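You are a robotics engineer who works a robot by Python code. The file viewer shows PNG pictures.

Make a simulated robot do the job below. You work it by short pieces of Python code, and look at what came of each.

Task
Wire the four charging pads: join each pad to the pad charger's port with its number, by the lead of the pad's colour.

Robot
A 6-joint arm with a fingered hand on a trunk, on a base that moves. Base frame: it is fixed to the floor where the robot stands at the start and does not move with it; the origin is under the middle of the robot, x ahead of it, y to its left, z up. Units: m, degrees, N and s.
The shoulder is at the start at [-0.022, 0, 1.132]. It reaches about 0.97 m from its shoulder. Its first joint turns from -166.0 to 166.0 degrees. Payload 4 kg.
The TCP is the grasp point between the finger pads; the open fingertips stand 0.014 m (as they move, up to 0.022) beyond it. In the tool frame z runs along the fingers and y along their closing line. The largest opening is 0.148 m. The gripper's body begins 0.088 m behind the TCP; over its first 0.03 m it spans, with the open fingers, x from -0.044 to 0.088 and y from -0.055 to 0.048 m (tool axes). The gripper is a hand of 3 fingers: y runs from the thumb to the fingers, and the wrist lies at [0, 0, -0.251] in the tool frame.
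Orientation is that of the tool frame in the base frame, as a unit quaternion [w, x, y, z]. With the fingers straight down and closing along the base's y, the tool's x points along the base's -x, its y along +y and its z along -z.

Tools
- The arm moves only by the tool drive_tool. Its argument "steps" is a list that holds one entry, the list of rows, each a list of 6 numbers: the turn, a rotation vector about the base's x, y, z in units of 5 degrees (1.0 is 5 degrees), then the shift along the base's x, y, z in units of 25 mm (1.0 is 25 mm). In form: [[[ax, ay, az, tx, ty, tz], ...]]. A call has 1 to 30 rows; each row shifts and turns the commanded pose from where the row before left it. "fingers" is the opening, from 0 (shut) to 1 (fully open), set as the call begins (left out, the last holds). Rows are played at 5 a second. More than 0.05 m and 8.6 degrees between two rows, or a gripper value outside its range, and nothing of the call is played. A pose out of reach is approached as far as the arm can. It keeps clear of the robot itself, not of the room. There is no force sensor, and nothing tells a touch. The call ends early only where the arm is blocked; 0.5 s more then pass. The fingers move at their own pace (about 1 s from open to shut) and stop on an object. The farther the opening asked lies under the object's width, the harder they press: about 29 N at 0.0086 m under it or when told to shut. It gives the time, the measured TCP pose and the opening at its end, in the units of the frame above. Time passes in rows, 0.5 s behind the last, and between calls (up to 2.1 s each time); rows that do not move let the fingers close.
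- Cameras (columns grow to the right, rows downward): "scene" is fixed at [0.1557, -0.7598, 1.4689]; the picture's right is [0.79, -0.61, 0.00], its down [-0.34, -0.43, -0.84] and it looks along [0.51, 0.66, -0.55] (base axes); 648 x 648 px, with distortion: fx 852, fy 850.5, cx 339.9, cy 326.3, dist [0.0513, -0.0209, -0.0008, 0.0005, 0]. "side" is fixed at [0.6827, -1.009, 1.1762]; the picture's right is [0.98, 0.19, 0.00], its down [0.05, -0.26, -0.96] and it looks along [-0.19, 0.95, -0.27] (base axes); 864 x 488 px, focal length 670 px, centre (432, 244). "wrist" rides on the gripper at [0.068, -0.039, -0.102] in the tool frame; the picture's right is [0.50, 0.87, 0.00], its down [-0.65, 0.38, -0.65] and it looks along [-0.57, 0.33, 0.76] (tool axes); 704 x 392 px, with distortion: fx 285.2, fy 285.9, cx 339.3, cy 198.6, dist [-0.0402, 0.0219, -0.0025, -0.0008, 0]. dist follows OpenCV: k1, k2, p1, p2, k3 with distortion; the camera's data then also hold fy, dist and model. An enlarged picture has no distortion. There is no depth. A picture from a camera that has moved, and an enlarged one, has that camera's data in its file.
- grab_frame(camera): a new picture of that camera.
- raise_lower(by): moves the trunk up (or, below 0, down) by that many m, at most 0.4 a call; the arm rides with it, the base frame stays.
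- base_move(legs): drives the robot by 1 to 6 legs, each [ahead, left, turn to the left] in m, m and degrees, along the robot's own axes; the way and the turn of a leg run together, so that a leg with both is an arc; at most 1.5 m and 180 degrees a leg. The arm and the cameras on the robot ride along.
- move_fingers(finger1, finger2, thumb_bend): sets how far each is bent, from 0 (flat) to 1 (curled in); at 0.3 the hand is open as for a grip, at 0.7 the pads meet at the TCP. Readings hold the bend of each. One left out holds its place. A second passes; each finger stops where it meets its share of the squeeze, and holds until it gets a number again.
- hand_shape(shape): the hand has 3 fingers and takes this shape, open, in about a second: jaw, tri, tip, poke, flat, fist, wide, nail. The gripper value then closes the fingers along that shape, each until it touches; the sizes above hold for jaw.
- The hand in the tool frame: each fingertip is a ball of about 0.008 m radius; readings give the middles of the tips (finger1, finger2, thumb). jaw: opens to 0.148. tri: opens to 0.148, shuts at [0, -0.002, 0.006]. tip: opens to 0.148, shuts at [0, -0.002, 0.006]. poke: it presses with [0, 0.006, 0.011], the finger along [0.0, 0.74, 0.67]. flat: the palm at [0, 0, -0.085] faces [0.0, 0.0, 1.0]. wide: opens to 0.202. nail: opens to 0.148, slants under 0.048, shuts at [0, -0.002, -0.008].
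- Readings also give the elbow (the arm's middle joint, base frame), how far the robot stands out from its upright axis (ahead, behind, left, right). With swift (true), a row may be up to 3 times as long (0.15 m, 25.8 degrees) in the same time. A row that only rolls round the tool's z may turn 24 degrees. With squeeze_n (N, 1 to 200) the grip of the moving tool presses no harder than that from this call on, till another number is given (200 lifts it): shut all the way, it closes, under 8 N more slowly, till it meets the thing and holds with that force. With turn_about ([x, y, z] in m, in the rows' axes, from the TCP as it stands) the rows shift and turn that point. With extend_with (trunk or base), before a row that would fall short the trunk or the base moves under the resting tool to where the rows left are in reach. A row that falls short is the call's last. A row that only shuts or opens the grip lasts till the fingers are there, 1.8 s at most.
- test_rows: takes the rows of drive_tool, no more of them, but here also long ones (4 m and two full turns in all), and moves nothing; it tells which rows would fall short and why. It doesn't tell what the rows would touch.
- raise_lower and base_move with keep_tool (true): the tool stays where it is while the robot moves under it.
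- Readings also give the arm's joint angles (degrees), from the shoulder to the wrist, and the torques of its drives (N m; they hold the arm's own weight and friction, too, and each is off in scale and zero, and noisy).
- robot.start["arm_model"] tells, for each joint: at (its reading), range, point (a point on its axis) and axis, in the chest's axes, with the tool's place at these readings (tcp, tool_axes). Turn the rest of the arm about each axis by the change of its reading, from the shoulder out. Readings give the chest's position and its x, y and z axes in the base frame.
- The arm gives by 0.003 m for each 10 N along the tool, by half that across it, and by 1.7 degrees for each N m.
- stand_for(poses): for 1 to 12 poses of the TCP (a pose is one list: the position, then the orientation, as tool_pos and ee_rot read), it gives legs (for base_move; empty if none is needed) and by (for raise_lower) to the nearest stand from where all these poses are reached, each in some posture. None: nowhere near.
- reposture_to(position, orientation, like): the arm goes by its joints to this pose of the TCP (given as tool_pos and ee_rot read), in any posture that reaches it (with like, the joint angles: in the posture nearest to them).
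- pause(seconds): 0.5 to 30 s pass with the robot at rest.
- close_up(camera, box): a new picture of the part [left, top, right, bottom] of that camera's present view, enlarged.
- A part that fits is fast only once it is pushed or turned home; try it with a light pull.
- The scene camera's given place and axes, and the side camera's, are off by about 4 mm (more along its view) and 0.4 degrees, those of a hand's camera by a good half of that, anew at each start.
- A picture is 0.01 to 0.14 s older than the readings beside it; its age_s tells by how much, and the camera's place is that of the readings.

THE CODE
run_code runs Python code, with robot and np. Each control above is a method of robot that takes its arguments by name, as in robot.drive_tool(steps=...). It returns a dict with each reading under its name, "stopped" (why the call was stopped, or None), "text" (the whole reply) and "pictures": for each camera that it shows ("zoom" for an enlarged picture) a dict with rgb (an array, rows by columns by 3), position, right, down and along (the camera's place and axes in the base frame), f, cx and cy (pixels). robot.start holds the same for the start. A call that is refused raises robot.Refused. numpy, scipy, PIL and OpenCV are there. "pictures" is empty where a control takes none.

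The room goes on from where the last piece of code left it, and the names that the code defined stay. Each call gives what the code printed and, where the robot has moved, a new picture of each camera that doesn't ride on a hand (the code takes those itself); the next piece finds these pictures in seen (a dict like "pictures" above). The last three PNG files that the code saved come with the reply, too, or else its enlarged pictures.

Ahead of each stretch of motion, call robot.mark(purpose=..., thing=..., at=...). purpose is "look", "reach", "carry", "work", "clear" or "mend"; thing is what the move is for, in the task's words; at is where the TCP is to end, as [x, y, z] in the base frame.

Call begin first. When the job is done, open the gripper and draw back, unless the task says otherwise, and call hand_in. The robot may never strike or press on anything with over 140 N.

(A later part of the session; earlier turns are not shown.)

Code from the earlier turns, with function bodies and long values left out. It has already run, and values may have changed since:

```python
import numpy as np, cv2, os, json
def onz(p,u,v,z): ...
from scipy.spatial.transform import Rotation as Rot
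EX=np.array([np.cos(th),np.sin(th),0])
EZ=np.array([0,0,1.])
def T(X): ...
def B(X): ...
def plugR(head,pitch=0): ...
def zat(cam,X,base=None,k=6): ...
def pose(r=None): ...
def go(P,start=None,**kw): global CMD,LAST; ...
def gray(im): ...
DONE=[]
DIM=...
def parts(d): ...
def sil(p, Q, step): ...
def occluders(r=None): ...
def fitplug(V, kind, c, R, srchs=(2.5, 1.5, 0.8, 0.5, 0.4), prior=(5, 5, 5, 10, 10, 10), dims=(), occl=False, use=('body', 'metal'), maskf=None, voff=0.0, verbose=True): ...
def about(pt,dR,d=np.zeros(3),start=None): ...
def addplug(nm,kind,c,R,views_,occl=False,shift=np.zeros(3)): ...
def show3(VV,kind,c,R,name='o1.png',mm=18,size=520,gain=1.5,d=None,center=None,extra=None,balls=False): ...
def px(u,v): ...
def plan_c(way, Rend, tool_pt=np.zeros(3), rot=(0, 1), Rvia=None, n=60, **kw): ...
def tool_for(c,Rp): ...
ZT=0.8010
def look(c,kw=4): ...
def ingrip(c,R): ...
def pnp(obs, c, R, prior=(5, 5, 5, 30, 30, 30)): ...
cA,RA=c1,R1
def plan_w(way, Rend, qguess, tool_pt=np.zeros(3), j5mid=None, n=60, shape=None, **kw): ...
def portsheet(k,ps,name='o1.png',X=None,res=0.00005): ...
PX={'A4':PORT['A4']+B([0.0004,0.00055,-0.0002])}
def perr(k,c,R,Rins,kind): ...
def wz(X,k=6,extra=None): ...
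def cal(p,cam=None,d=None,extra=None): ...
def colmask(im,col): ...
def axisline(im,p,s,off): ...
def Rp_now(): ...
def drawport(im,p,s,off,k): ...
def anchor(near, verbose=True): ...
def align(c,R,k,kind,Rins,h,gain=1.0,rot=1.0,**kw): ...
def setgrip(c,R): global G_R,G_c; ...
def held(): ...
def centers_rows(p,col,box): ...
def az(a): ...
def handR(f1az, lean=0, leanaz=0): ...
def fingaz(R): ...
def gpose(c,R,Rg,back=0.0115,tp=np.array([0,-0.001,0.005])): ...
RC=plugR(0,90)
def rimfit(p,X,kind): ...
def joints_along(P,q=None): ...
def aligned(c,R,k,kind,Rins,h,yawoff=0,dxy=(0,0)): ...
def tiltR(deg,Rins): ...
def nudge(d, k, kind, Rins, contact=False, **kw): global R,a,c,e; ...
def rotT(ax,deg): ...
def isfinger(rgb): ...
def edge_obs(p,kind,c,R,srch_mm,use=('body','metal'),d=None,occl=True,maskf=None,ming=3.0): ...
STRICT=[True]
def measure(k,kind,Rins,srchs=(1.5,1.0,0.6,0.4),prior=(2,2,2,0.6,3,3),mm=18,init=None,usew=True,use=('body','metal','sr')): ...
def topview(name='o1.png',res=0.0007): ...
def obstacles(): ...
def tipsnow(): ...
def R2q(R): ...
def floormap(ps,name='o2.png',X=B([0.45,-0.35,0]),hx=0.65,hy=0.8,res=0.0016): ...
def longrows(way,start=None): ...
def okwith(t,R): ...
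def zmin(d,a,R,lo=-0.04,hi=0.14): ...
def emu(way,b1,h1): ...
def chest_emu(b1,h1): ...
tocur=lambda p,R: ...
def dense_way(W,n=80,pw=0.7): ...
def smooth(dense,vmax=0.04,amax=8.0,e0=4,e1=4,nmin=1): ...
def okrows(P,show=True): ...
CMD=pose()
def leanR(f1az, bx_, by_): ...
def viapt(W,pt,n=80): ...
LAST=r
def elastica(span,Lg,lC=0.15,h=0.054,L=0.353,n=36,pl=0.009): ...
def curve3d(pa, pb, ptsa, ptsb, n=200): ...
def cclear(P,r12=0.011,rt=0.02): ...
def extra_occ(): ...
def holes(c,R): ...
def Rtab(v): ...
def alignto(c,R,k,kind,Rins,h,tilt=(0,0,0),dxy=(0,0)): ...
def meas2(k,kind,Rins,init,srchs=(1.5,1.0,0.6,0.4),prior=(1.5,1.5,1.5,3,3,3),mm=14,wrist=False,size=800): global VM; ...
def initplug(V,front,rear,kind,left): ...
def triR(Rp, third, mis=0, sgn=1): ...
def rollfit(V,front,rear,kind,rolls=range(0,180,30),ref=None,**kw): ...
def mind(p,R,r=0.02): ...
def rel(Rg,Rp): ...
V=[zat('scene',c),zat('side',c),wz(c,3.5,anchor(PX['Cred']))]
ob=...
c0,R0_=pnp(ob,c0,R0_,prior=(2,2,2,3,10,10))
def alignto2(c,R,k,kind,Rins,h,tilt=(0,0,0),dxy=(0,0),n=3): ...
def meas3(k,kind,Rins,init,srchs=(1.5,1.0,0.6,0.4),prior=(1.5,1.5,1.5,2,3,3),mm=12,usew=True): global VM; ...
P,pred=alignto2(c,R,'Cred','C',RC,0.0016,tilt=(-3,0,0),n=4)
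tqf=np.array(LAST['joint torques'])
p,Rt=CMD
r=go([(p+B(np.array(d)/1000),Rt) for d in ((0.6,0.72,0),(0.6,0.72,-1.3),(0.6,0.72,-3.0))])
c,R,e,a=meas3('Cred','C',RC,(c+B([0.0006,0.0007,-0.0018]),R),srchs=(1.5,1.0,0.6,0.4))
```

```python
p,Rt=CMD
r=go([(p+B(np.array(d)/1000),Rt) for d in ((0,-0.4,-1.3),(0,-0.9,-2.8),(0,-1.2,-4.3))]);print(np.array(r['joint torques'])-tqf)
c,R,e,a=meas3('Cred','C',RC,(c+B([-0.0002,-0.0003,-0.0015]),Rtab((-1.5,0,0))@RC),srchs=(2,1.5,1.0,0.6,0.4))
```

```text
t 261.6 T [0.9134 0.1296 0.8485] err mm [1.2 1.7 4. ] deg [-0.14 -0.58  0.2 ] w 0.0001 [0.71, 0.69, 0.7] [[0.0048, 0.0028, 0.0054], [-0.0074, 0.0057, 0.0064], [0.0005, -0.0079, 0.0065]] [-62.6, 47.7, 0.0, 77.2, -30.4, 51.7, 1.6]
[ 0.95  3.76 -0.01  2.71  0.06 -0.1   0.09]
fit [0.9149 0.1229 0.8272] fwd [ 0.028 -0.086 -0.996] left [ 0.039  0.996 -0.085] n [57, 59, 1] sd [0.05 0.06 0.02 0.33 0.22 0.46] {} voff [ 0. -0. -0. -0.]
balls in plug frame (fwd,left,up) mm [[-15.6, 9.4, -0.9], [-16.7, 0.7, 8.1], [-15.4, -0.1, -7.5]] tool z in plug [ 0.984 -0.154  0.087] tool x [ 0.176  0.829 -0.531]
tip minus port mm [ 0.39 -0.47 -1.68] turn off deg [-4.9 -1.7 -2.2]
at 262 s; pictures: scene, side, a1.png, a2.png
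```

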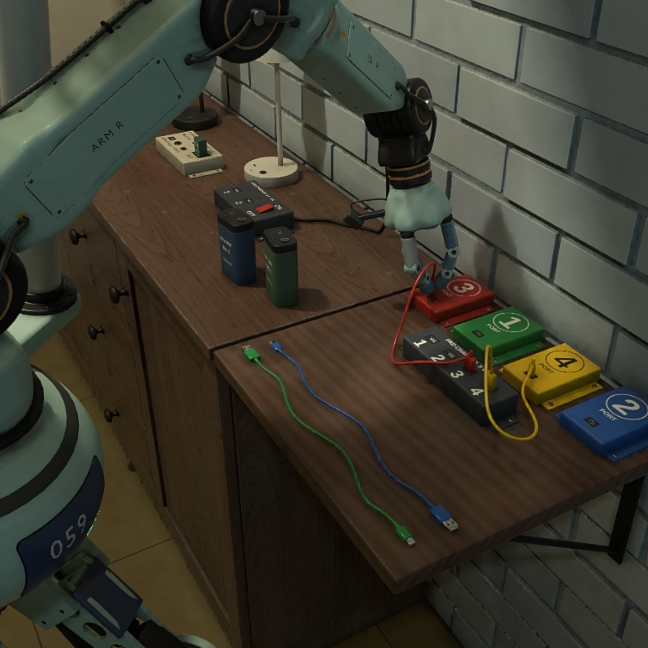

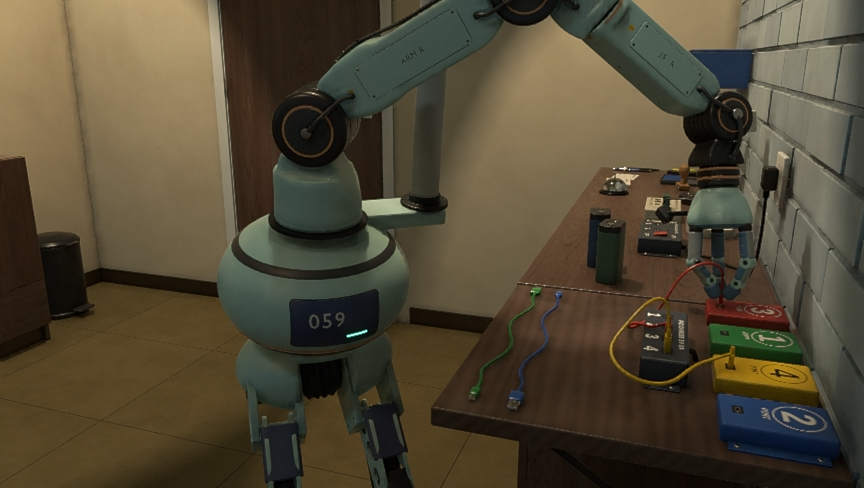

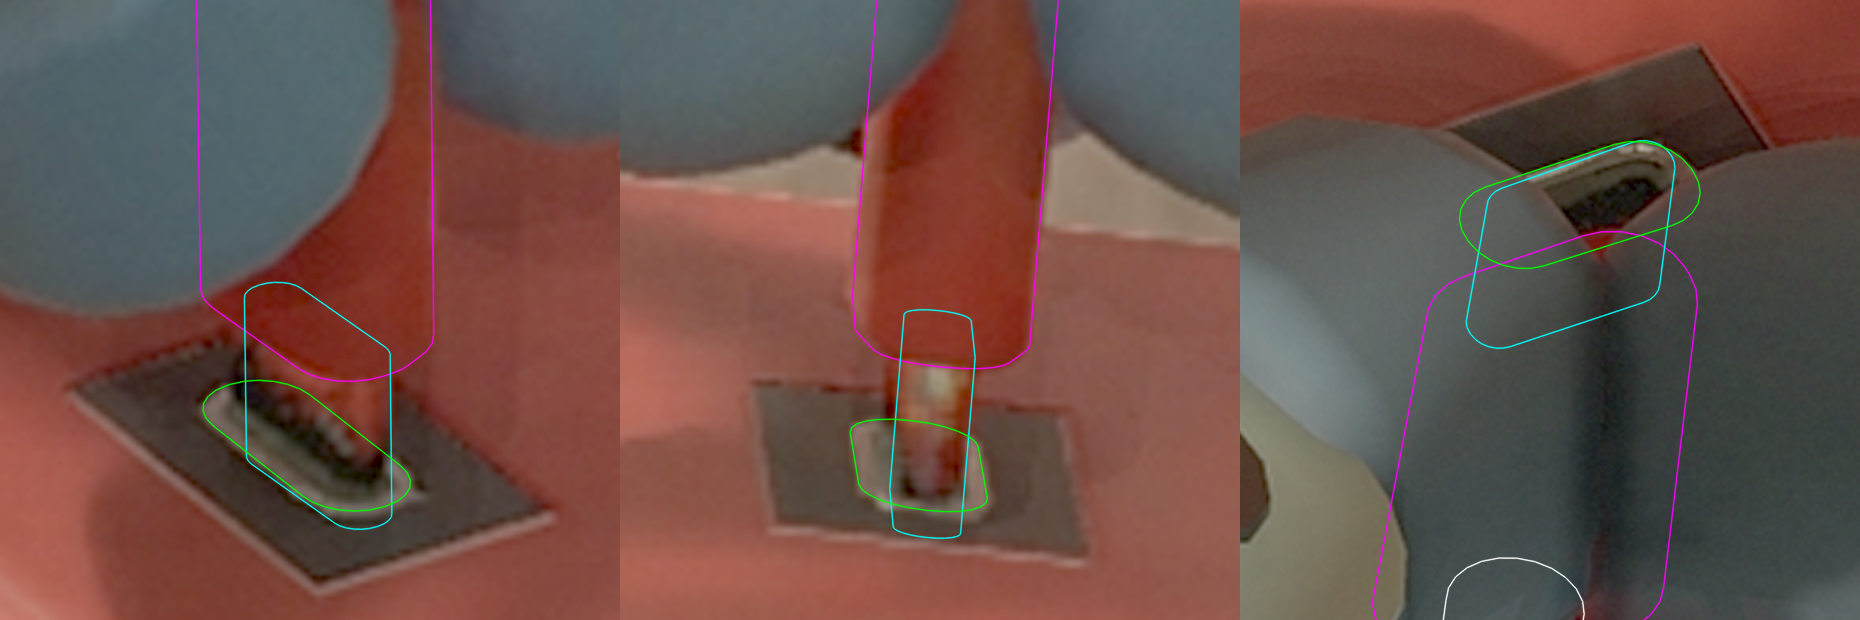

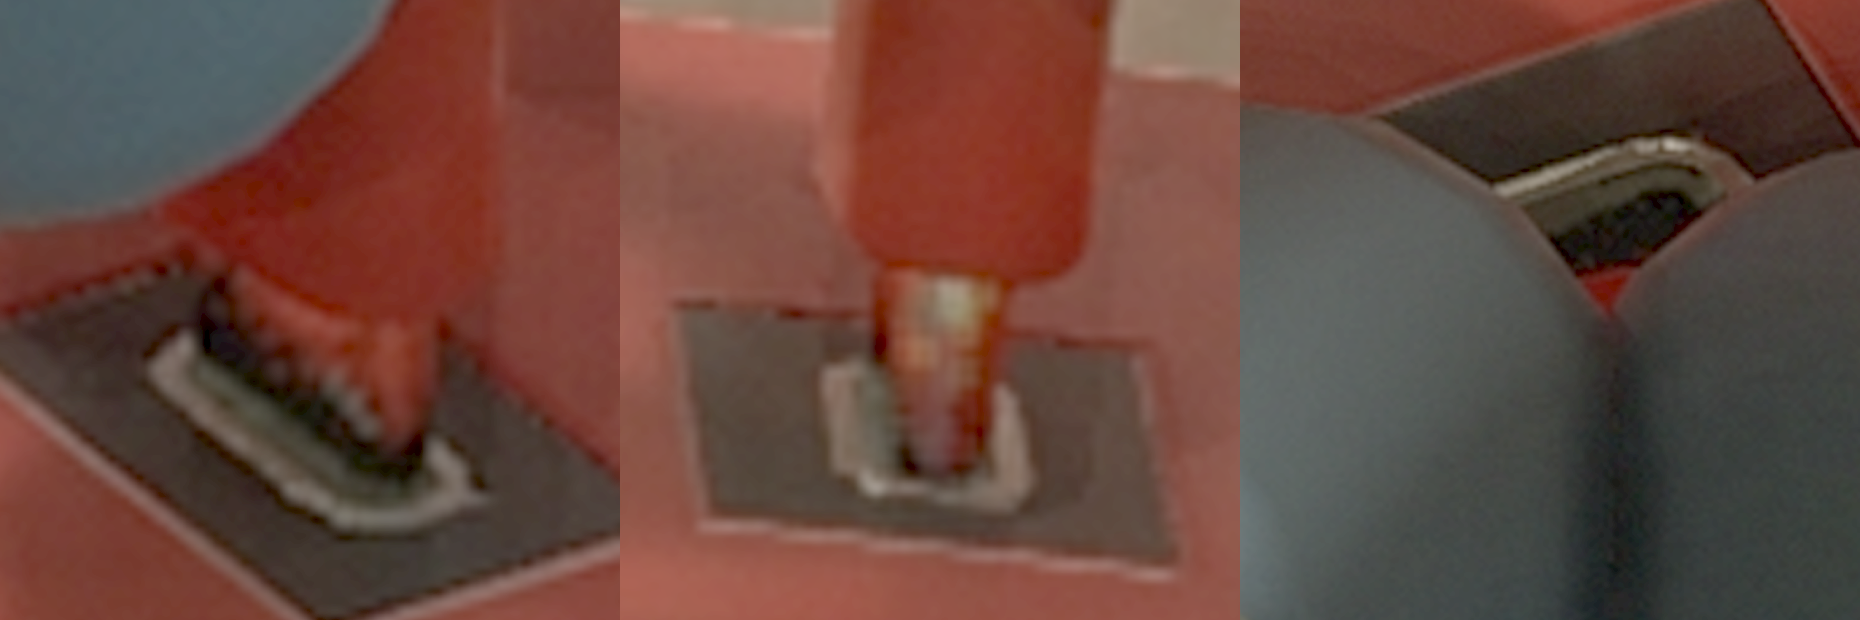

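```python
p,Rt=CMD
r=go([(p+B(np.array(d)/1000),Rt) for d in ((0,-1.0,-0.8),(0,-1.8,-2.3),(0,-2.2,-4.0))]);print(np.array(r['joint torques'])-tqf)
c,R,e,a=meas3('Cred','C',RC,(c+B([-0.0002,-0.0002,-0.0015]),Rtab((-1.5,0,0))@RC),srchs=(2,1.5,1.0,0.6,0.4))
```

```text
t 262.3 T [0.9132 0.1274 0.8464] err mm [1.  1.6 5.9] deg [-0.05 -0.62  0.31] w 0.0001 [0.71, 0.69, 0.7] [[0.0048, 0.0028, 0.0054], [-0.0074, 0.0057, 0.0064], [0.0005, -0.0079, 0.0065]] [-62.4, 47.8, 0.0, 77.3, -30.5, 51.4, 1.6]
[2.54 6.09 0.1  3.11 0.04 0.02 0.04]
fit [0.915  0.1228 0.8255] fwd [ 0.021 -0.011 -1.   ] left [ 0.012  1.    -0.01 ] n [47, 47, 0] sd [0.06 0.07 0.03 0.43 0.3  0.53] {} voff [ 0. -0.  0.  0.]
balls in plug frame (fwd,left,up) mm [[-14.4, 8.4, -0.9], [-16.3, -0.4, 7.8], [-14.8, -0.9, -7.8]] tool z in plug [ 0.969 -0.228  0.092] tool x [ 0.242  0.826 -0.509]
tip minus port mm [ 0.37 -0.02 -3.41] turn off deg [-0.6 -1.2 -0.7]
at 262 s; pictures: scene, side, a1.png, a2.png
```

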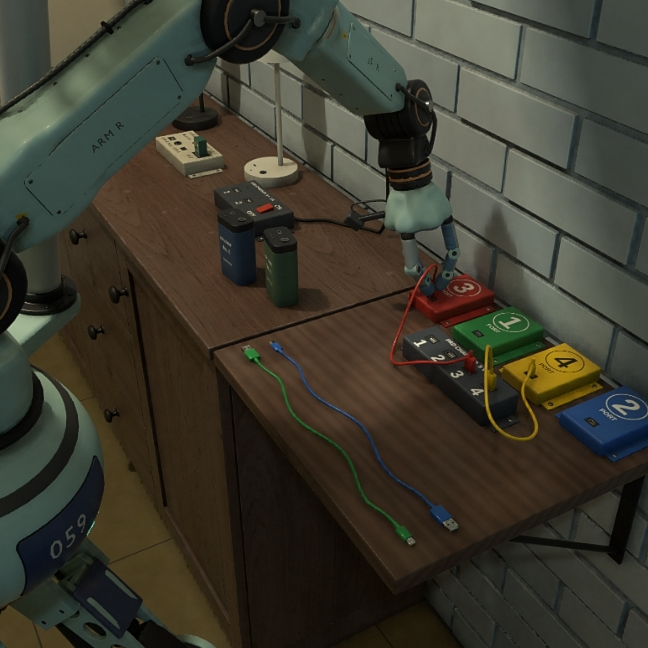

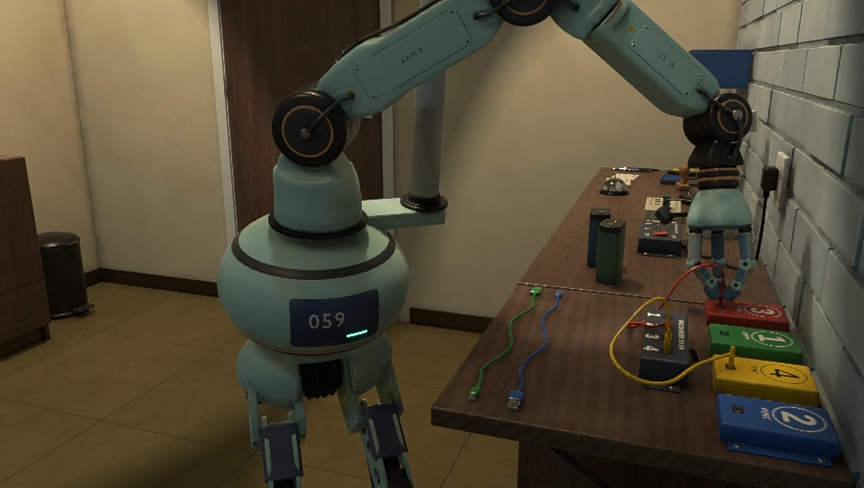

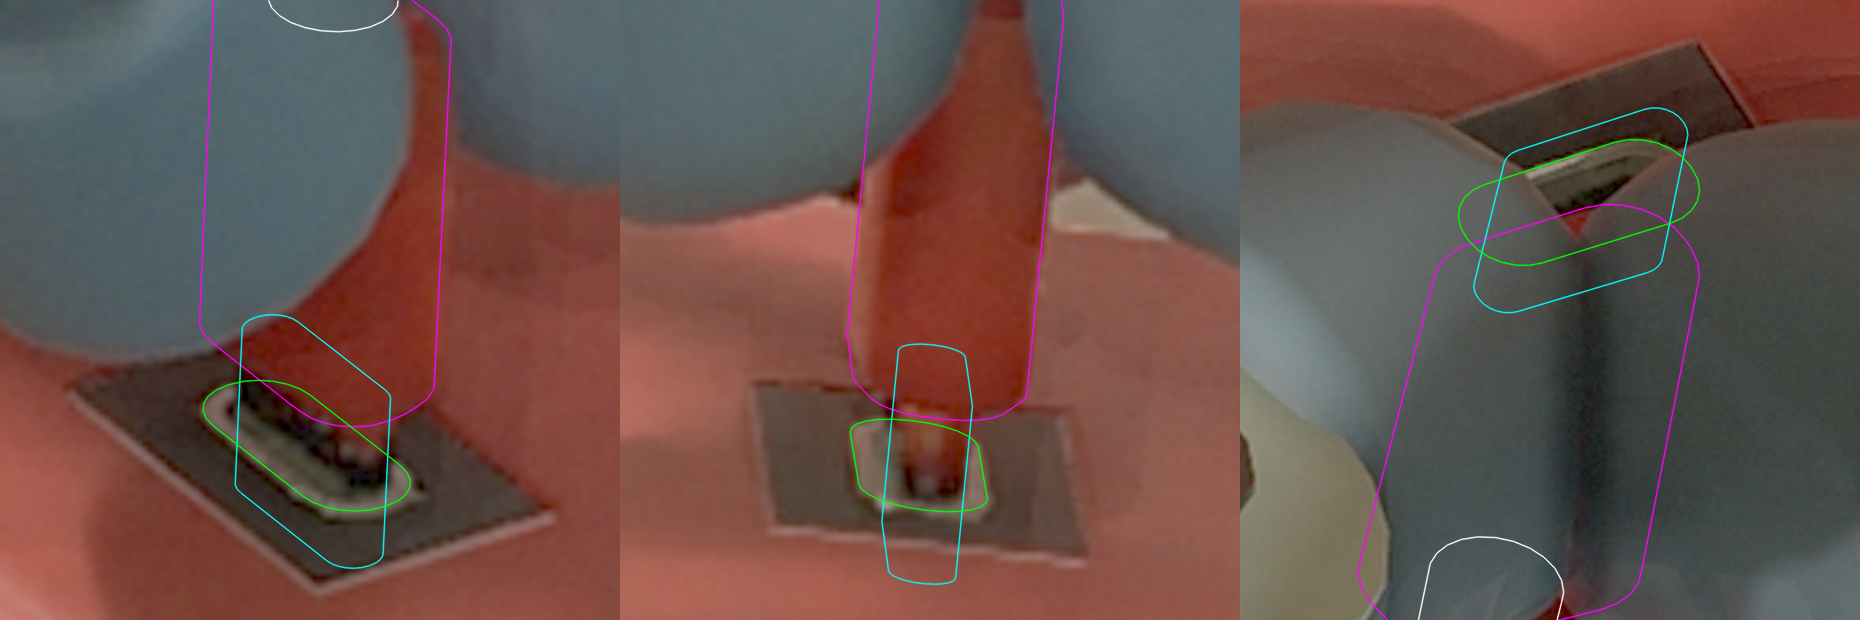

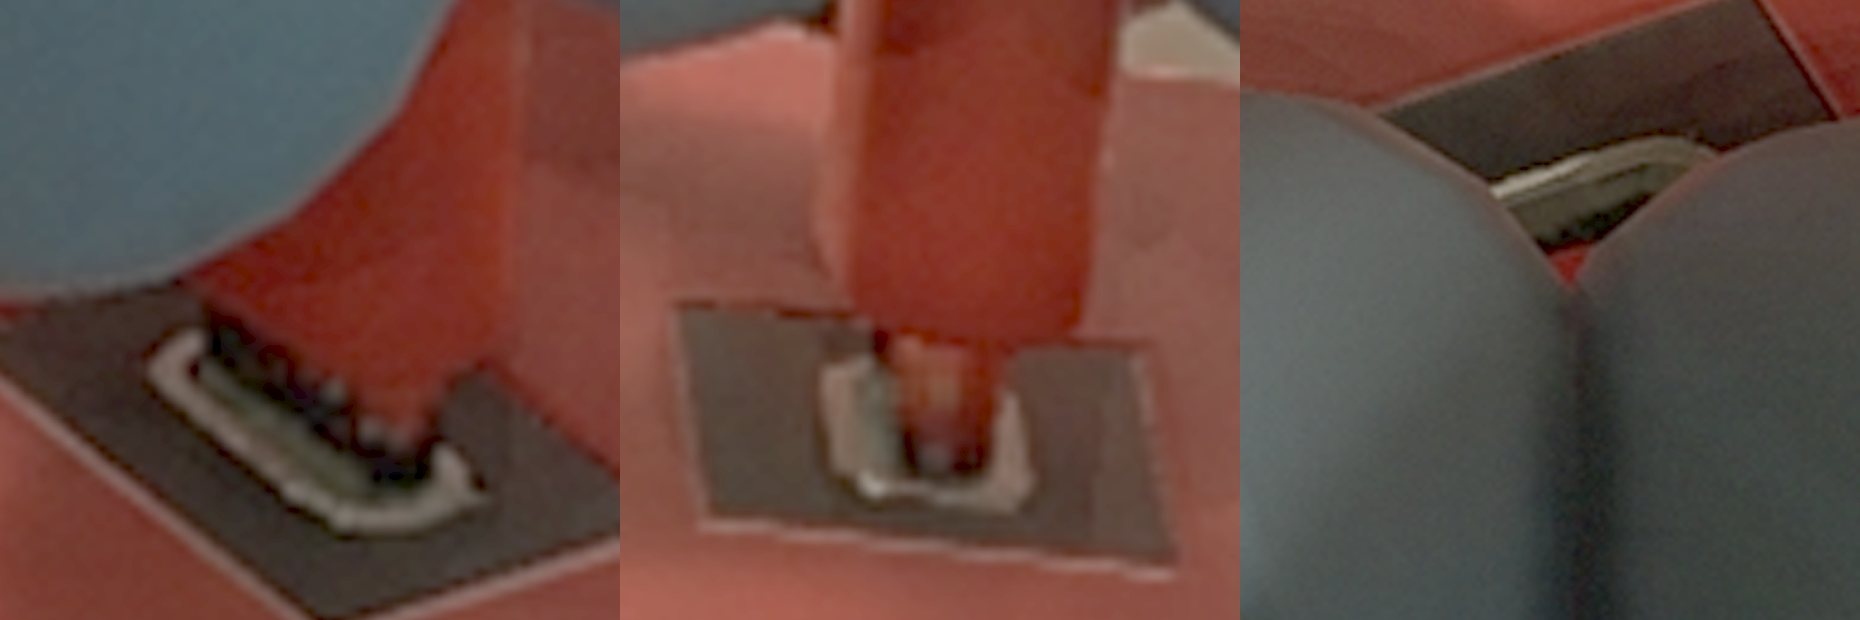

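```python
p,Rt=CMD
r=go([(p+B(np.array(d)/1000),Rt) for d in ((0,-0.1,-1.8),(0,-0.2,-3.6),(0,-0.2,-5.2))]);print(np.array(r['joint torques'])-tqf)
c,R,e,a=meas3('Cred','C',RC,(PX['Cred']+EZ*0.0005+EX*0.0002,RC),srchs=(2.5,1.5,1.0,0.6,0.4),prior=(0.4,0.4,2,1,1,1))
```

```text
t 263.0 T [0.9131 0.1264 0.8435] err mm [0.9 0.9 8.2] deg [-0.1  -0.72  0.32] w 0.0001 [0.71, 0.69, 0.7] [[0.0055, 0.0035, 0.0055], [-0.0066, 0.0065, 0.006], [0.0005, -0.0079, 0.0065]] [-62.3, 48.1, 0.0, 77.3, -30.6, 51.0, 1.8]
[2.51 7.75 0.12 3.68 0.1  0.05 0.05]
fit [0.9149 0.1224 0.821 ] fwd [ 0.005  0.006 -1.   ] left [-0.023  1.     0.006] n [32, 29, 0] sd [0.1  0.1  0.04 0.5  0.39 0.63] {} voff [0. 0. 0. 0.]
balls in plug frame (fwd,left,up) mm [[-15.6, 9.1, -0.6], [-18.2, 0.3, 7.8], [-16.3, -0.8, -8.1]] tool z in plug [ 0.963 -0.248  0.101] tool x [ 0.266  0.839 -0.475]
tip minus port mm [ 0.2  -0.34 -7.91] turn off deg [ 0.3 -0.3  1.3]
at 263 s; pictures: scene, side, a1.png, a2.png
```

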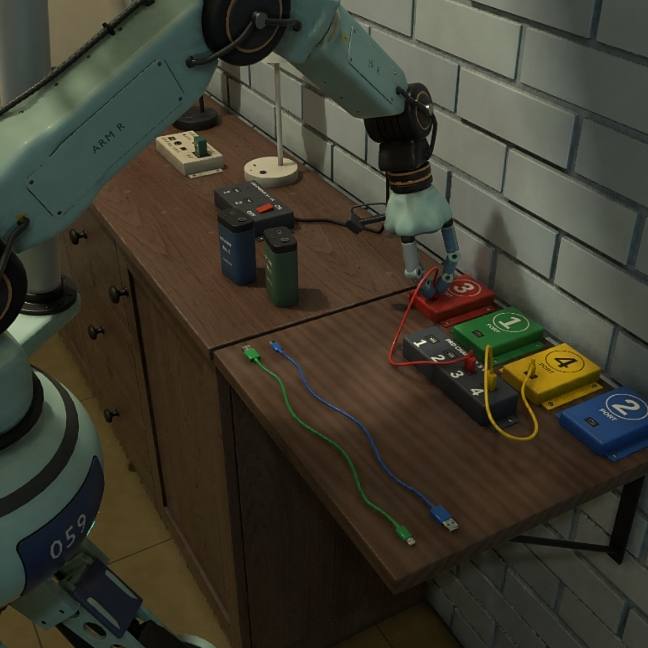

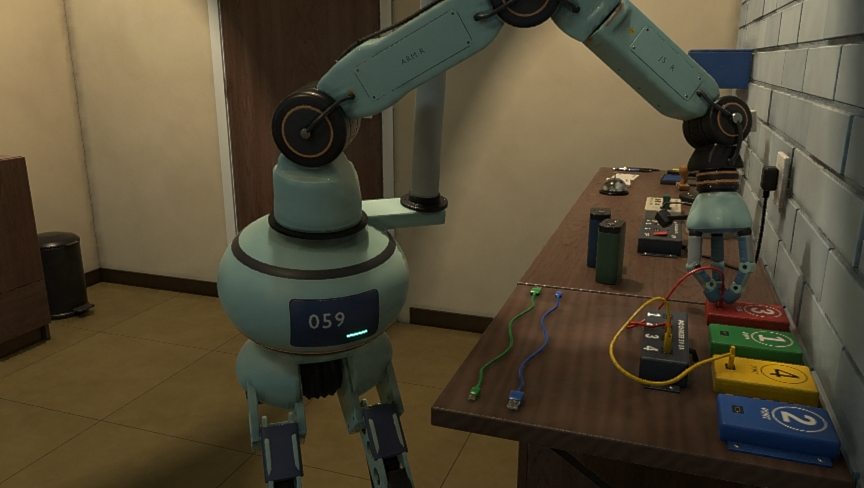

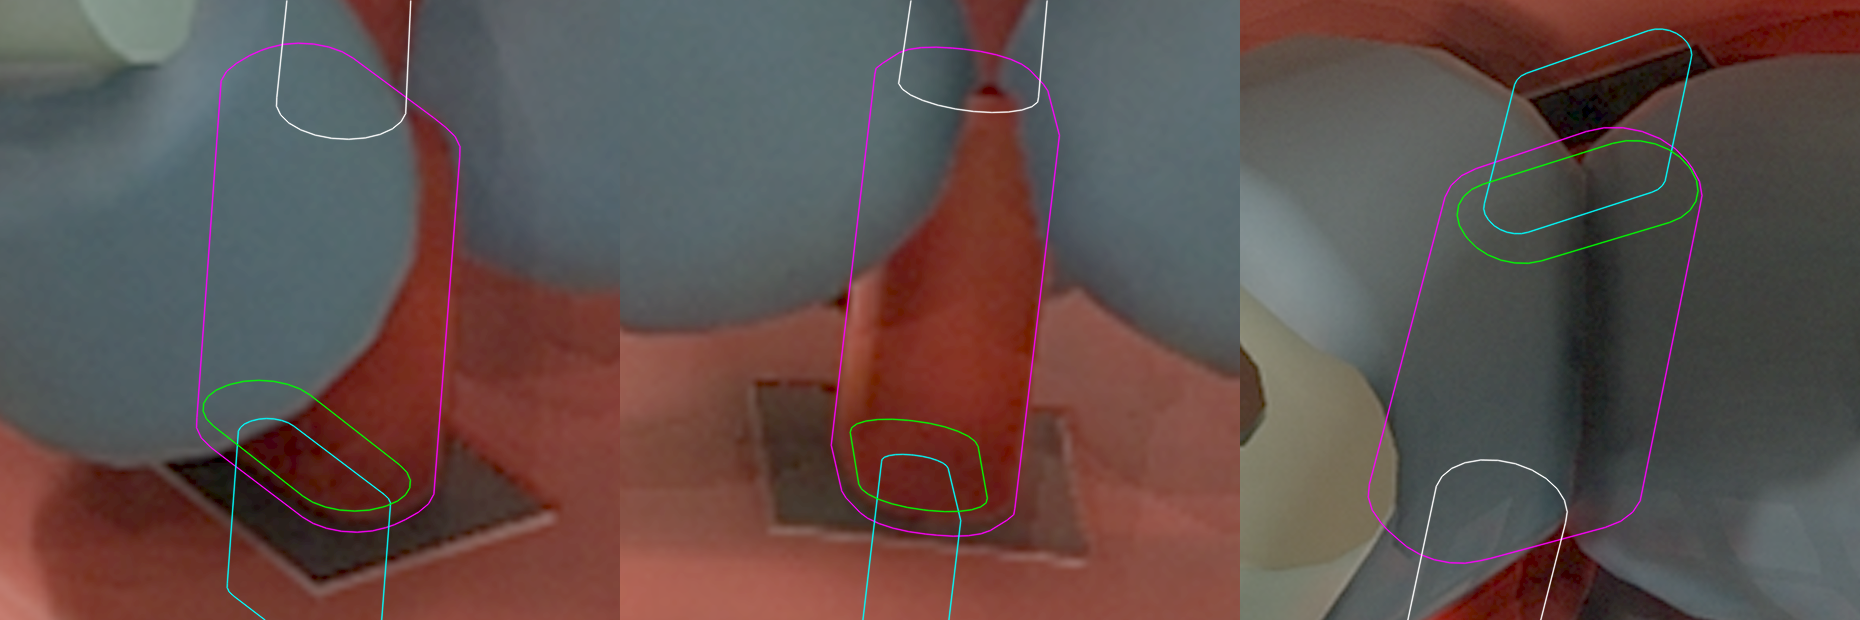

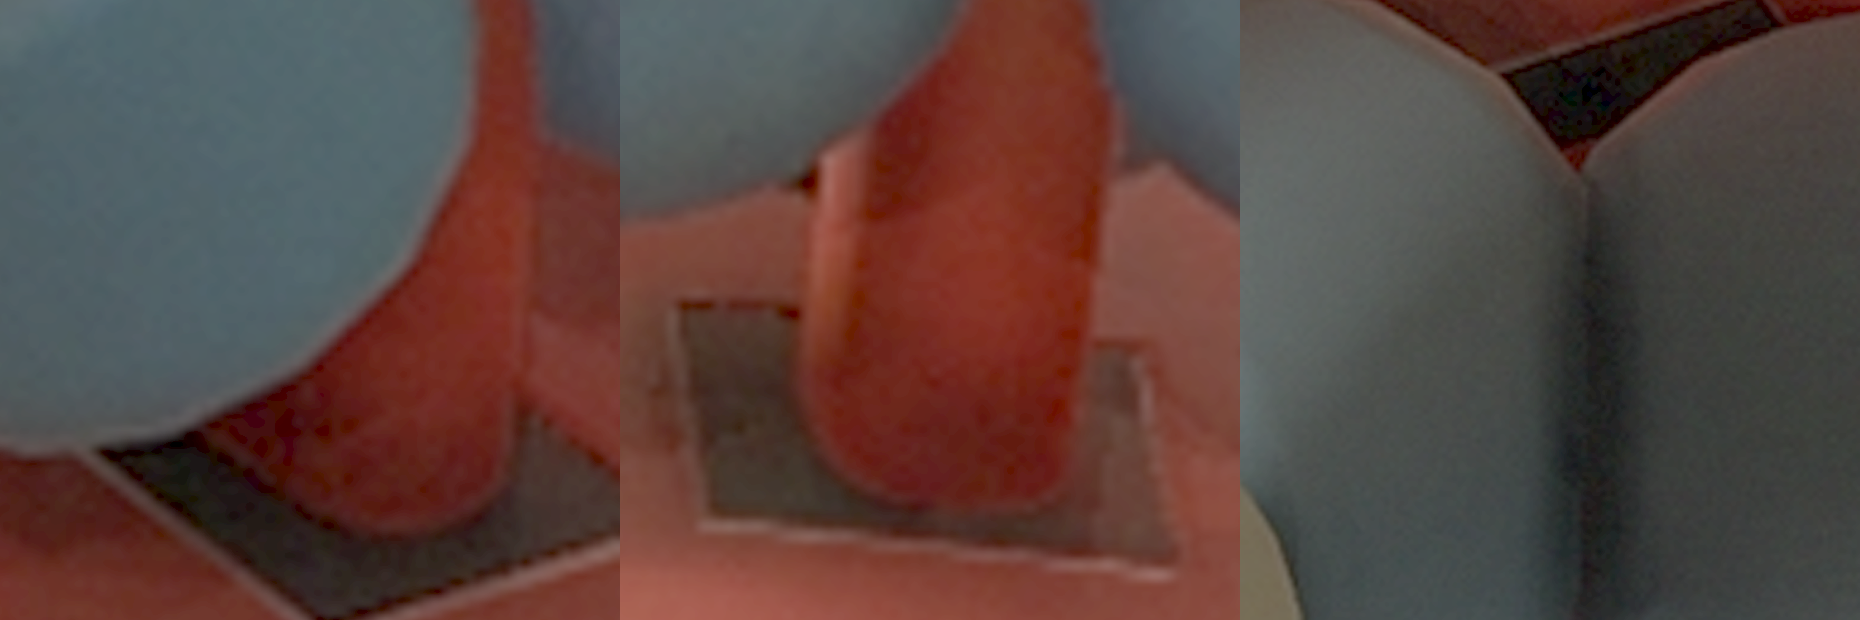

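```python
print('yellow hang',T(cA),T(RA[:,0]),T(RA[:,1]),T(RA[:,2]))
cB0=B([0.684,-0.232,ZT+0.0038]);VB=[zat('scene',cB0),zat('side',cB0)]
STRICT[0]=False
cB,RB,d,VV=fitplug(VB,'A',cB0,plugR(-90),srchs=(2.5,1.5,0.8,0.5),prior=(5,5,1,2,2,20),voff=1.0);STRICT[0]=True
show3(VV,'A',cB,RB,mm=28,size=700,gain=1.9,name='a1.png')
sc=cal(seen['scene'],'scene');si=cal(seen['side'],'side')
def lane(p,col,z=ZT+0.0018):
    vs,us=np.where(colmask(p['rgb'],col));X=T(np.array([onz(p,u,v,z) for u,v in zip(us,vs)]));X=X[(X[:,0]>0.6)&(X[:,0]<0.72)&(X[:,1]>-0.26)&(X[:,1]<0.17)]
    ys=np.arange(-0.2,0.14,0.02);return np.array([[np.median(X[np.abs(X[:,1]-y)<0.004,0]),y] for y in ys])
print(lane(sc,'b').round(4).tolist())
```

```text
yellow hang [ 0.784  -0.3138  0.7455] [-0.0049 -0.6897 -0.7241] [ 0.1416  0.7163 -0.6833] [ 0.9899 -0.1059  0.0942]
fit [ 0.6827 -0.2335  0.8031] fwd [ 0.031 -1.     0.   ] left [1.    0.031 0.003] n [190, 166] sd [0.39 0.33 0.53 0.24 0.08 0.07] {} voff [-0.17 -0.28]
numpy/_core/fromnumeric.py:3860: RuntimeWarning: Mean of empty slice.
  return _methods._mean(a, axis=axis, dtype=dtype,
numpy/_core/_methods.py:144: RuntimeWarning: invalid value encountered in scalar divide
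  ret = ret.dtype.type(ret / rcount)
[[0.682, -0.2], [0.6794, -0.18], [0.6739, -0.16], [nan, -0.14], [0.6718, -0.12], [nan, -0.1], [nan, -0.08], [nan, -0.06], [nan, -0.04], [nan, -0.02], [nan, -0.0], [nan, 0.02], [nan, 0.04], [nan, 0.06], [nan, 0.08], [nan, 0.1], [nan, 0.12]]
at 263 s; pictures: a1.png
```

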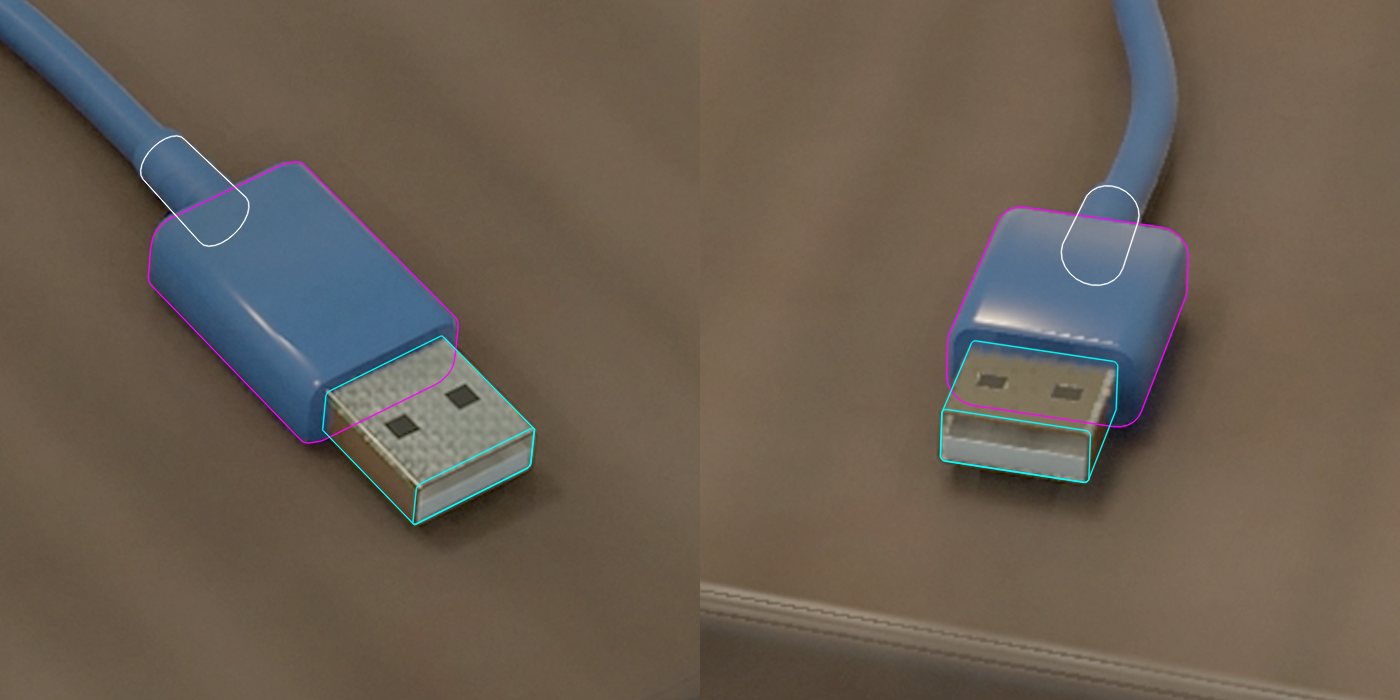

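```python
p,Rt=CMD
robot.mark(purpose='clear',thing='red lead: let go of the small plug',at=list(map(float,p+EZ*0.07)))
go([(p+B([0.0004,0.0004,0.004]),Rt),(p+B([0.0006,0.0006,0.0075]),Rt)])
DONE.append('Cred')
go([CMD]*2,fingers=0.18)
p,Rt=CMD
midB=cB-RB[:,0]*0.0105;hdB=np.degrees(np.arctan2(*T(RB[:,0])[[1,0]]));Rn=handR(hdB-210)
W=[CMD,(p+B([-0.001,0.003,0.03]),handR(87,12,-110)),(B([0.895,0.125,0.945]),handR(80,6,-130)),(B([0.80,0.03,0.985]),handR(72,2,-130)),(B([0.705,-0.14,0.945]),Rn)]
P=smooth(dense_way(W,100),vmax=0.04,e0=3,e1=2);okrows(P);cclear(P,0.021,0.021);cclear(P[-1:],0.082,0.082)
robot.mark(purpose='reach',thing='blue lead: large plug',at=list(map(float,midB)))
go(P)
r=robot.hand_shape(shape='nail');LAST=r
VA=[zat('scene',PX['Cred']+EZ*0.01),zat('side',PX['Cred']+EZ*0.01)];show3(VA,'C',PX['Cred'],RC,mm=20,size=600,gain=2.0,name='a2.png',center=PX['Cred']+EZ*0.008)
```

```text
t 263.6 T [0.9128 0.1248 0.8428] err mm [ 0.  -1.4 -0. ] deg [ 0.1  -0.3   0.34] w 0.0001 [0.71, 0.69, 0.7] [[0.0049, 0.0029, 0.0061], [-0.0066, 0.0065, 0.006], [0.0005, -0.0079, 0.0065]] [-62.3, 47.9, 0.0, 77.3, -30.4, 51.3, 1.5]
t 264.8 T [0.9134 0.1263 0.843 ] err mm [0.6 0.1 0.2] deg [ 0.06 -0.4   0.35] w 0.027 [0.63, 0.63, 0.63] [[0.0197, 0.0115, 0.0056], [-0.0184, 0.011, 0.0062], [-0.0001, -0.0215, 0.0059]] [-62.2, 47.9, 0.0, 77.3, -30.5, 51.3, 1.5]
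17 joints min [-62.  14.  77. -28.  46. -27.   0.] max [-26.  48. 111.   5.  57.  -0.   0.] step 11.0 every row is in reach
cords: {'yellow': (np.float64(82.2), 'f2tip', 14)}
cords: {'yellow': (np.float64(77.1), 'f2tip', 0)}
t 268.6 T [ 0.7055 -0.1411  0.9459] err mm [ 0.5 -1.1  0.9] deg [-0.06 -0.25  0.48] w 0.0269 [0.63, 0.63, 0.63] [[0.0178, 0.0104, 0.0051], [-0.0184, 0.011, 0.0062], [-0.0001, -0.0215, 0.0059]] [-25.6, 14.2, 0.0, 111.2, -5.6, 45.9, -22.1]
at 270 s; pictures: scene, side, a2.png
```

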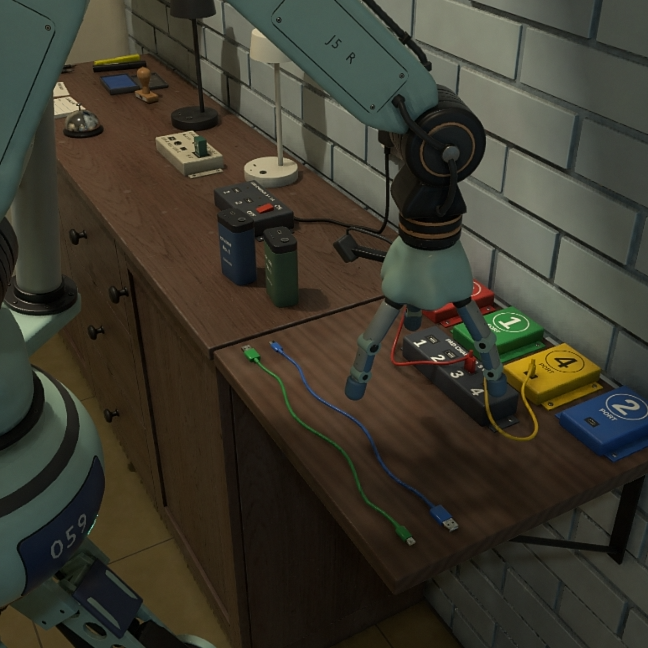

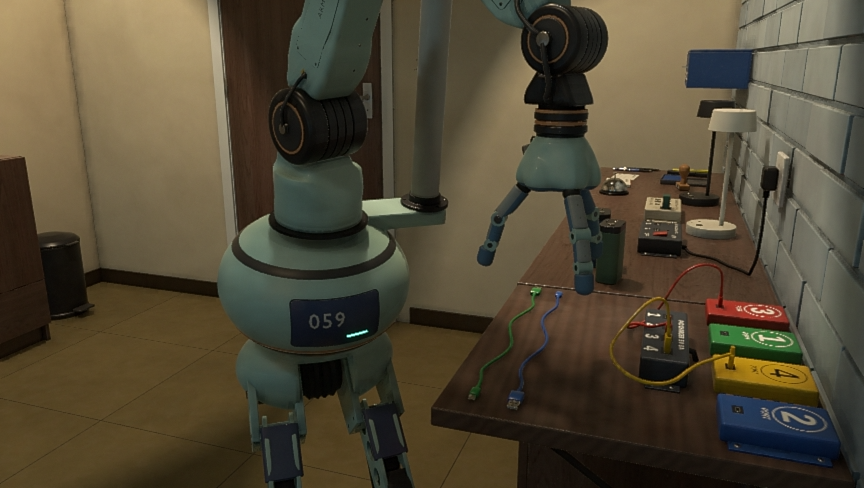

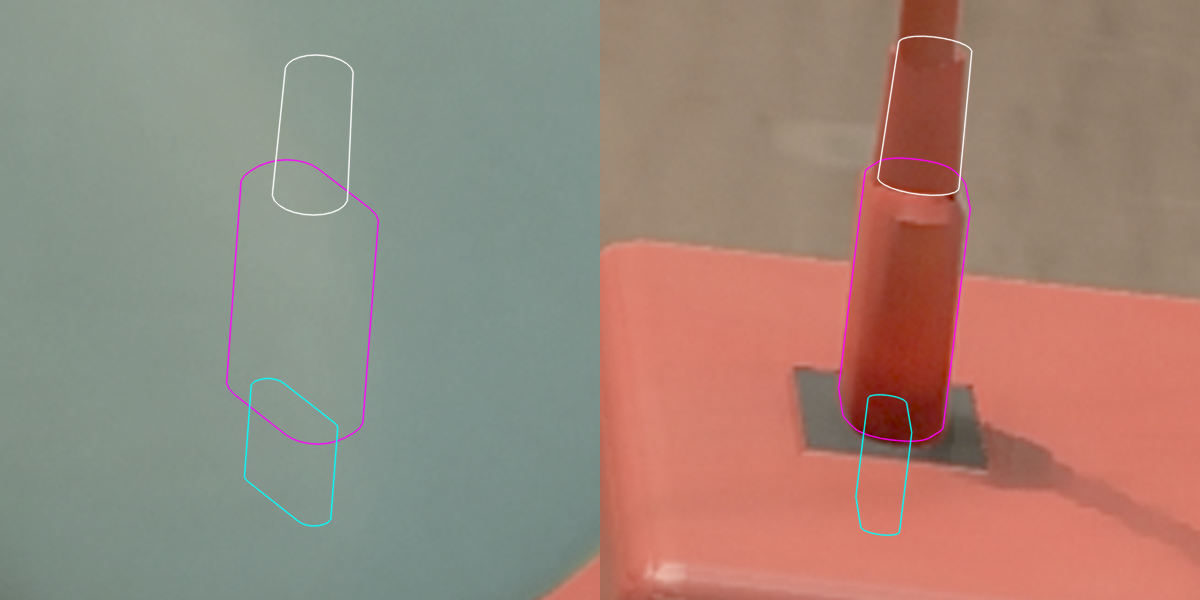

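```python
ERR=np.array([0.0004,-0.0002,0.0004])
gB=midB-Rn@np.array([0,-0.0035,0])-ERR;gB[2]=ZT+0.0012
P=smooth(dense_way([CMD,(gB+B([0.002,0.015,0.07]),Rn),(gB+EZ*0.021,Rn)]),vmax=0.018,e0=3,e1=4);okrows(P)
go(P,fingers=0.19)
V=[wz(midB,3),zat('scene',midB),zat('side',midB)]
cB2,RB2,d,VV=fitplug(V,'A',cB,RB,occl=occluders(),srchs=(2,1.5,1.0,0.6,0.4),prior=(3,3,0.4,1,1,5),use=('body','metal','sr'),voff=1.5);ingrip(cB2,RB2)
show3(VV,'A',cB2,RB2,mm=40,size=620,gain=1.9,name='a1.png',balls=True,center=midB+EZ*0.012)
```

```text
13 joints min [-25.  15. 109.  -6.  32. -33.   0.] max [-14.  30. 111.  -4.  46. -22.   0.] step 2.0 every row is in reach
t 272.6 T [ 0.6853 -0.2222  0.8205] err mm [-0.2  0.6 -1.3] deg [-0.15 -0.18  0.32] w 0.0287 [0.68, 0.68, 0.56] [[0.0198, 0.0111, -0.0069], [-0.0193, 0.0109, -0.0086], [0.0, -0.0227, -0.0077]] [-14.4, 29.7, 0.0, 109.2, -4.4, 31.7, -33.3]
fit [ 0.6837 -0.2324  0.804 ] fwd [ 0.03  -1.     0.001] left [1.    0.03  0.005] n [206, 169, 133] sd [0.06 0.04 0.1  0.2  0.07 0.04] {} voff [-0.17  1.74 -1.45  0.84]
balls in plug frame (fwd,left,up) mm [[-30.0, 12.9, 23.4], [9.1, 13.0, 25.1], [-10.0, -20.8, 24.2]] tool z in plug [ 0.001 -0.002 -1.   ] tool x [-1.    -0.007 -0.001]
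at 273 s; pictures: scene, side, a1.png
```

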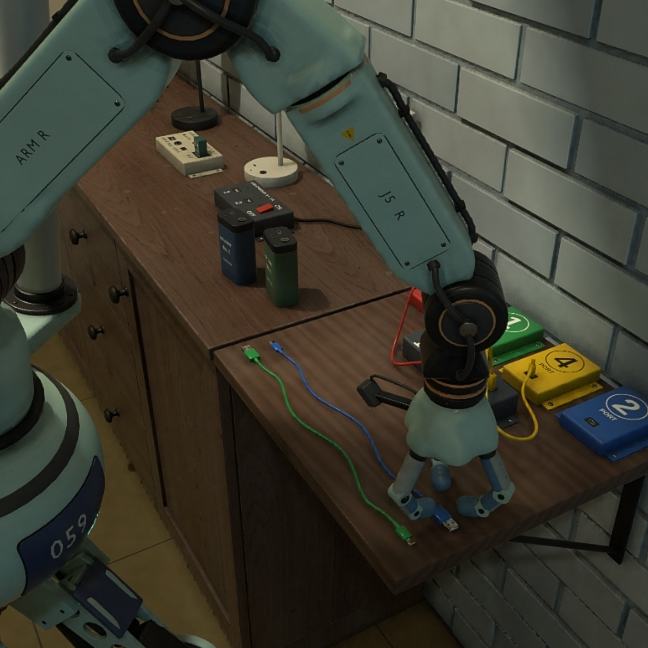

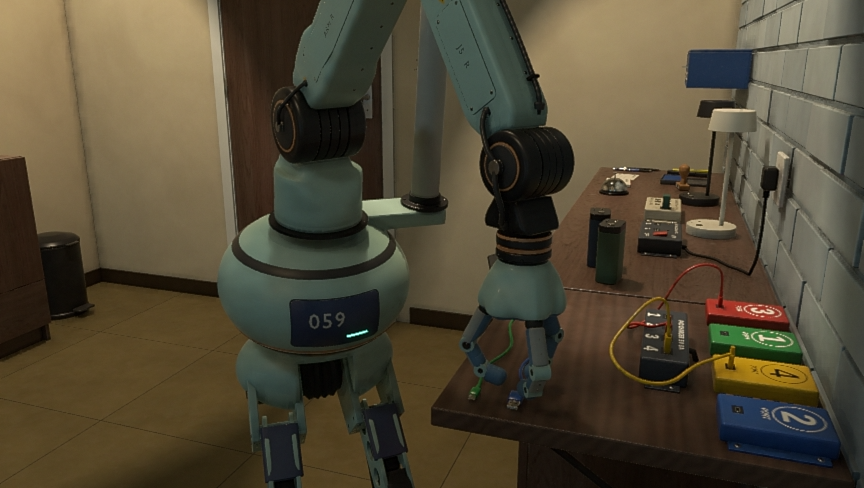

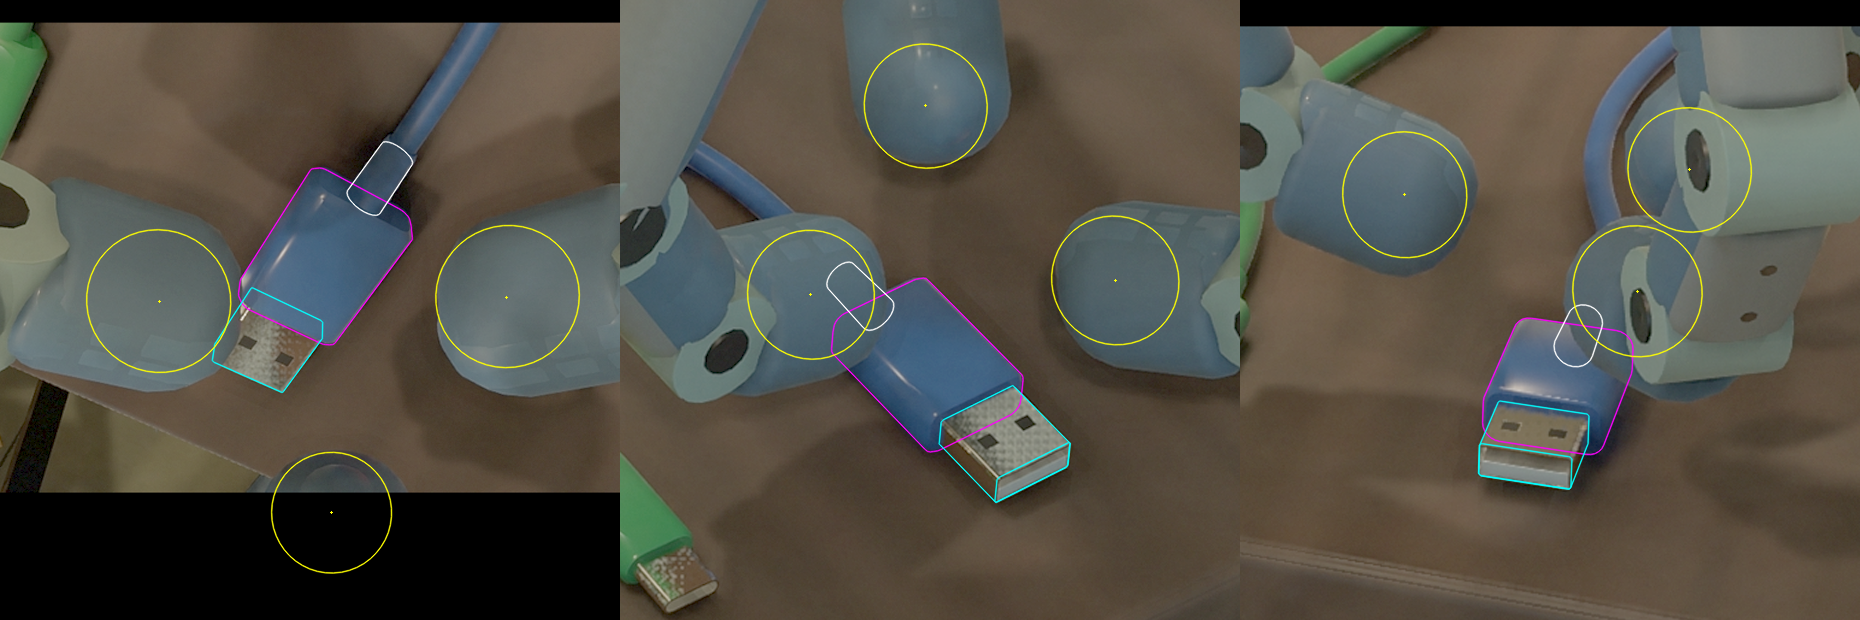

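```python
p,Rt=CMD;dxy=RB2[:,1]*0.0016+RB2[:,0]*0.0046;dxy[2]=0
tqf=np.array(LAST['joint torques']);dz=pose()[0][2]-(ZT+0.0008)
P=[(p+dxy*a-EZ*dz*d,Rt) for a,d in ((0.7,0.22),(1,0.55),(1,0.85),(1,1.0))]
r=go(P);print(np.array(r['joint torques'])-tqf);ingrip(cB2,RB2)
if not r['stopped']:
    r=go([CMD],fingers=0,squeeze_n=5);print(np.array(r['joint torques'])-tqf);ingrip(cB2,RB2)
    p,Rt=CMD
    robot.mark(purpose='carry',thing='blue lead: turn it end for end, small plug over the near edge',at=list(map(float,B([0.69,0.06,0.803]))))
    r=go([(p+EZ*d,Rt) for d in (0.004,0.011,0.019,0.027)])
    c0=cB2+EZ*0.026;V=[wz(c0-RB2[:,0]*0.008,3),zat('scene',c0),zat('side',c0)]
    c4,R4,d,VV=fitplug(V,'A',c0,RB2,occl=occluders(),srchs=(2.5,1.5,1.0,0.6,0.4),prior=(3,3,3,8,8,8),use=('body','metal','sr'),voff=1.5);ingrip(c4,R4)
    show3(VV,'A',c4,R4,mm=32,size=620,gain=1.9,name='a1.png',balls=True)
```

```text
t 273.7 T [ 0.6865 -0.227   0.8026] err mm [-0.7  0.2  0.9] deg [-0.06 -0.25  0.4 ] w 0.0287 [0.68, 0.68, 0.56] [[0.0198, 0.0111, -0.0069], [-0.0193, 0.0109, -0.0086], [0.0, -0.0227, -0.0077]] [-14.0, 32.6, 0.0, 108.1, -4.5, 29.9, -33.5]
[-0.16 -0.37  0.17  0.36 -0.01  0.01  0.02]
balls in plug frame (fwd,left,up) mm [[-25.1, 13.8, 5.5], [14.0, 13.9, 7.2], [-5.1, -19.8, 6.3]] tool z in plug [-0.    -0.001 -1.   ] tool x [-1.    -0.008  0.   ]
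t 274.6 T [ 0.6866 -0.2269  0.803 ] err mm [-0.6  0.3  1.3] deg [-0.06 -0.25  0.4 ] w 0.0204 [0.69, 0.72, 0.56] [[0.0169, 0.0097, -0.0073], [-0.0124, 0.0072, -0.0087], [-0.0002, -0.0196, -0.0081]] [-14.1, 32.5, 0.0, 108.1, -4.5, 29.9, -33.5]
[ 0.23  0.71 -0.01  0.    0.02  0.1  -0.01]
balls in plug frame (fwd,left,up) mm [[-22.3, 12.5, 6.3], [7.0, 10.3, 7.7], [-5.0, -16.6, 7.1]] tool z in plug [-0.    -0.001 -1.   ] tool x [-1.    -0.008  0.   ]
t 275.8 T [ 0.688  -0.2267  0.8288] err mm [0.7 0.5 0.1] deg [-0.06 -0.25  0.4 ] w 0.0162 [0.72, 0.74, 0.57] [[0.0133, 0.0082, -0.0087], [-0.0084, 0.0063, -0.0088], [-0.0007, -0.0192, -0.0081]] [-14.2, 29.3, 0.0, 108.3, -4.2, 33.0, -33.8]
fit [ 0.6824 -0.2315  0.83  ] fwd [ 0.015 -0.994  0.108] left [0.985 0.033 0.17 ] n [151, 73, 86] sd [0.06 0.04 0.1  0.27 0.07 0.08] {} voff [ 1.37  0.61 -1.08  1.07]
balls in plug frame (fwd,left,up) mm [[-17.2, 14.9, 7.0], [4.4, 13.2, 5.0], [-2.8, -12.1, 9.4]] tool z in plug [-0.107 -0.166 -0.98 ] tool x [-0.994 -0.004  0.109]
at 276 s; pictures: scene, side, a1.png
```

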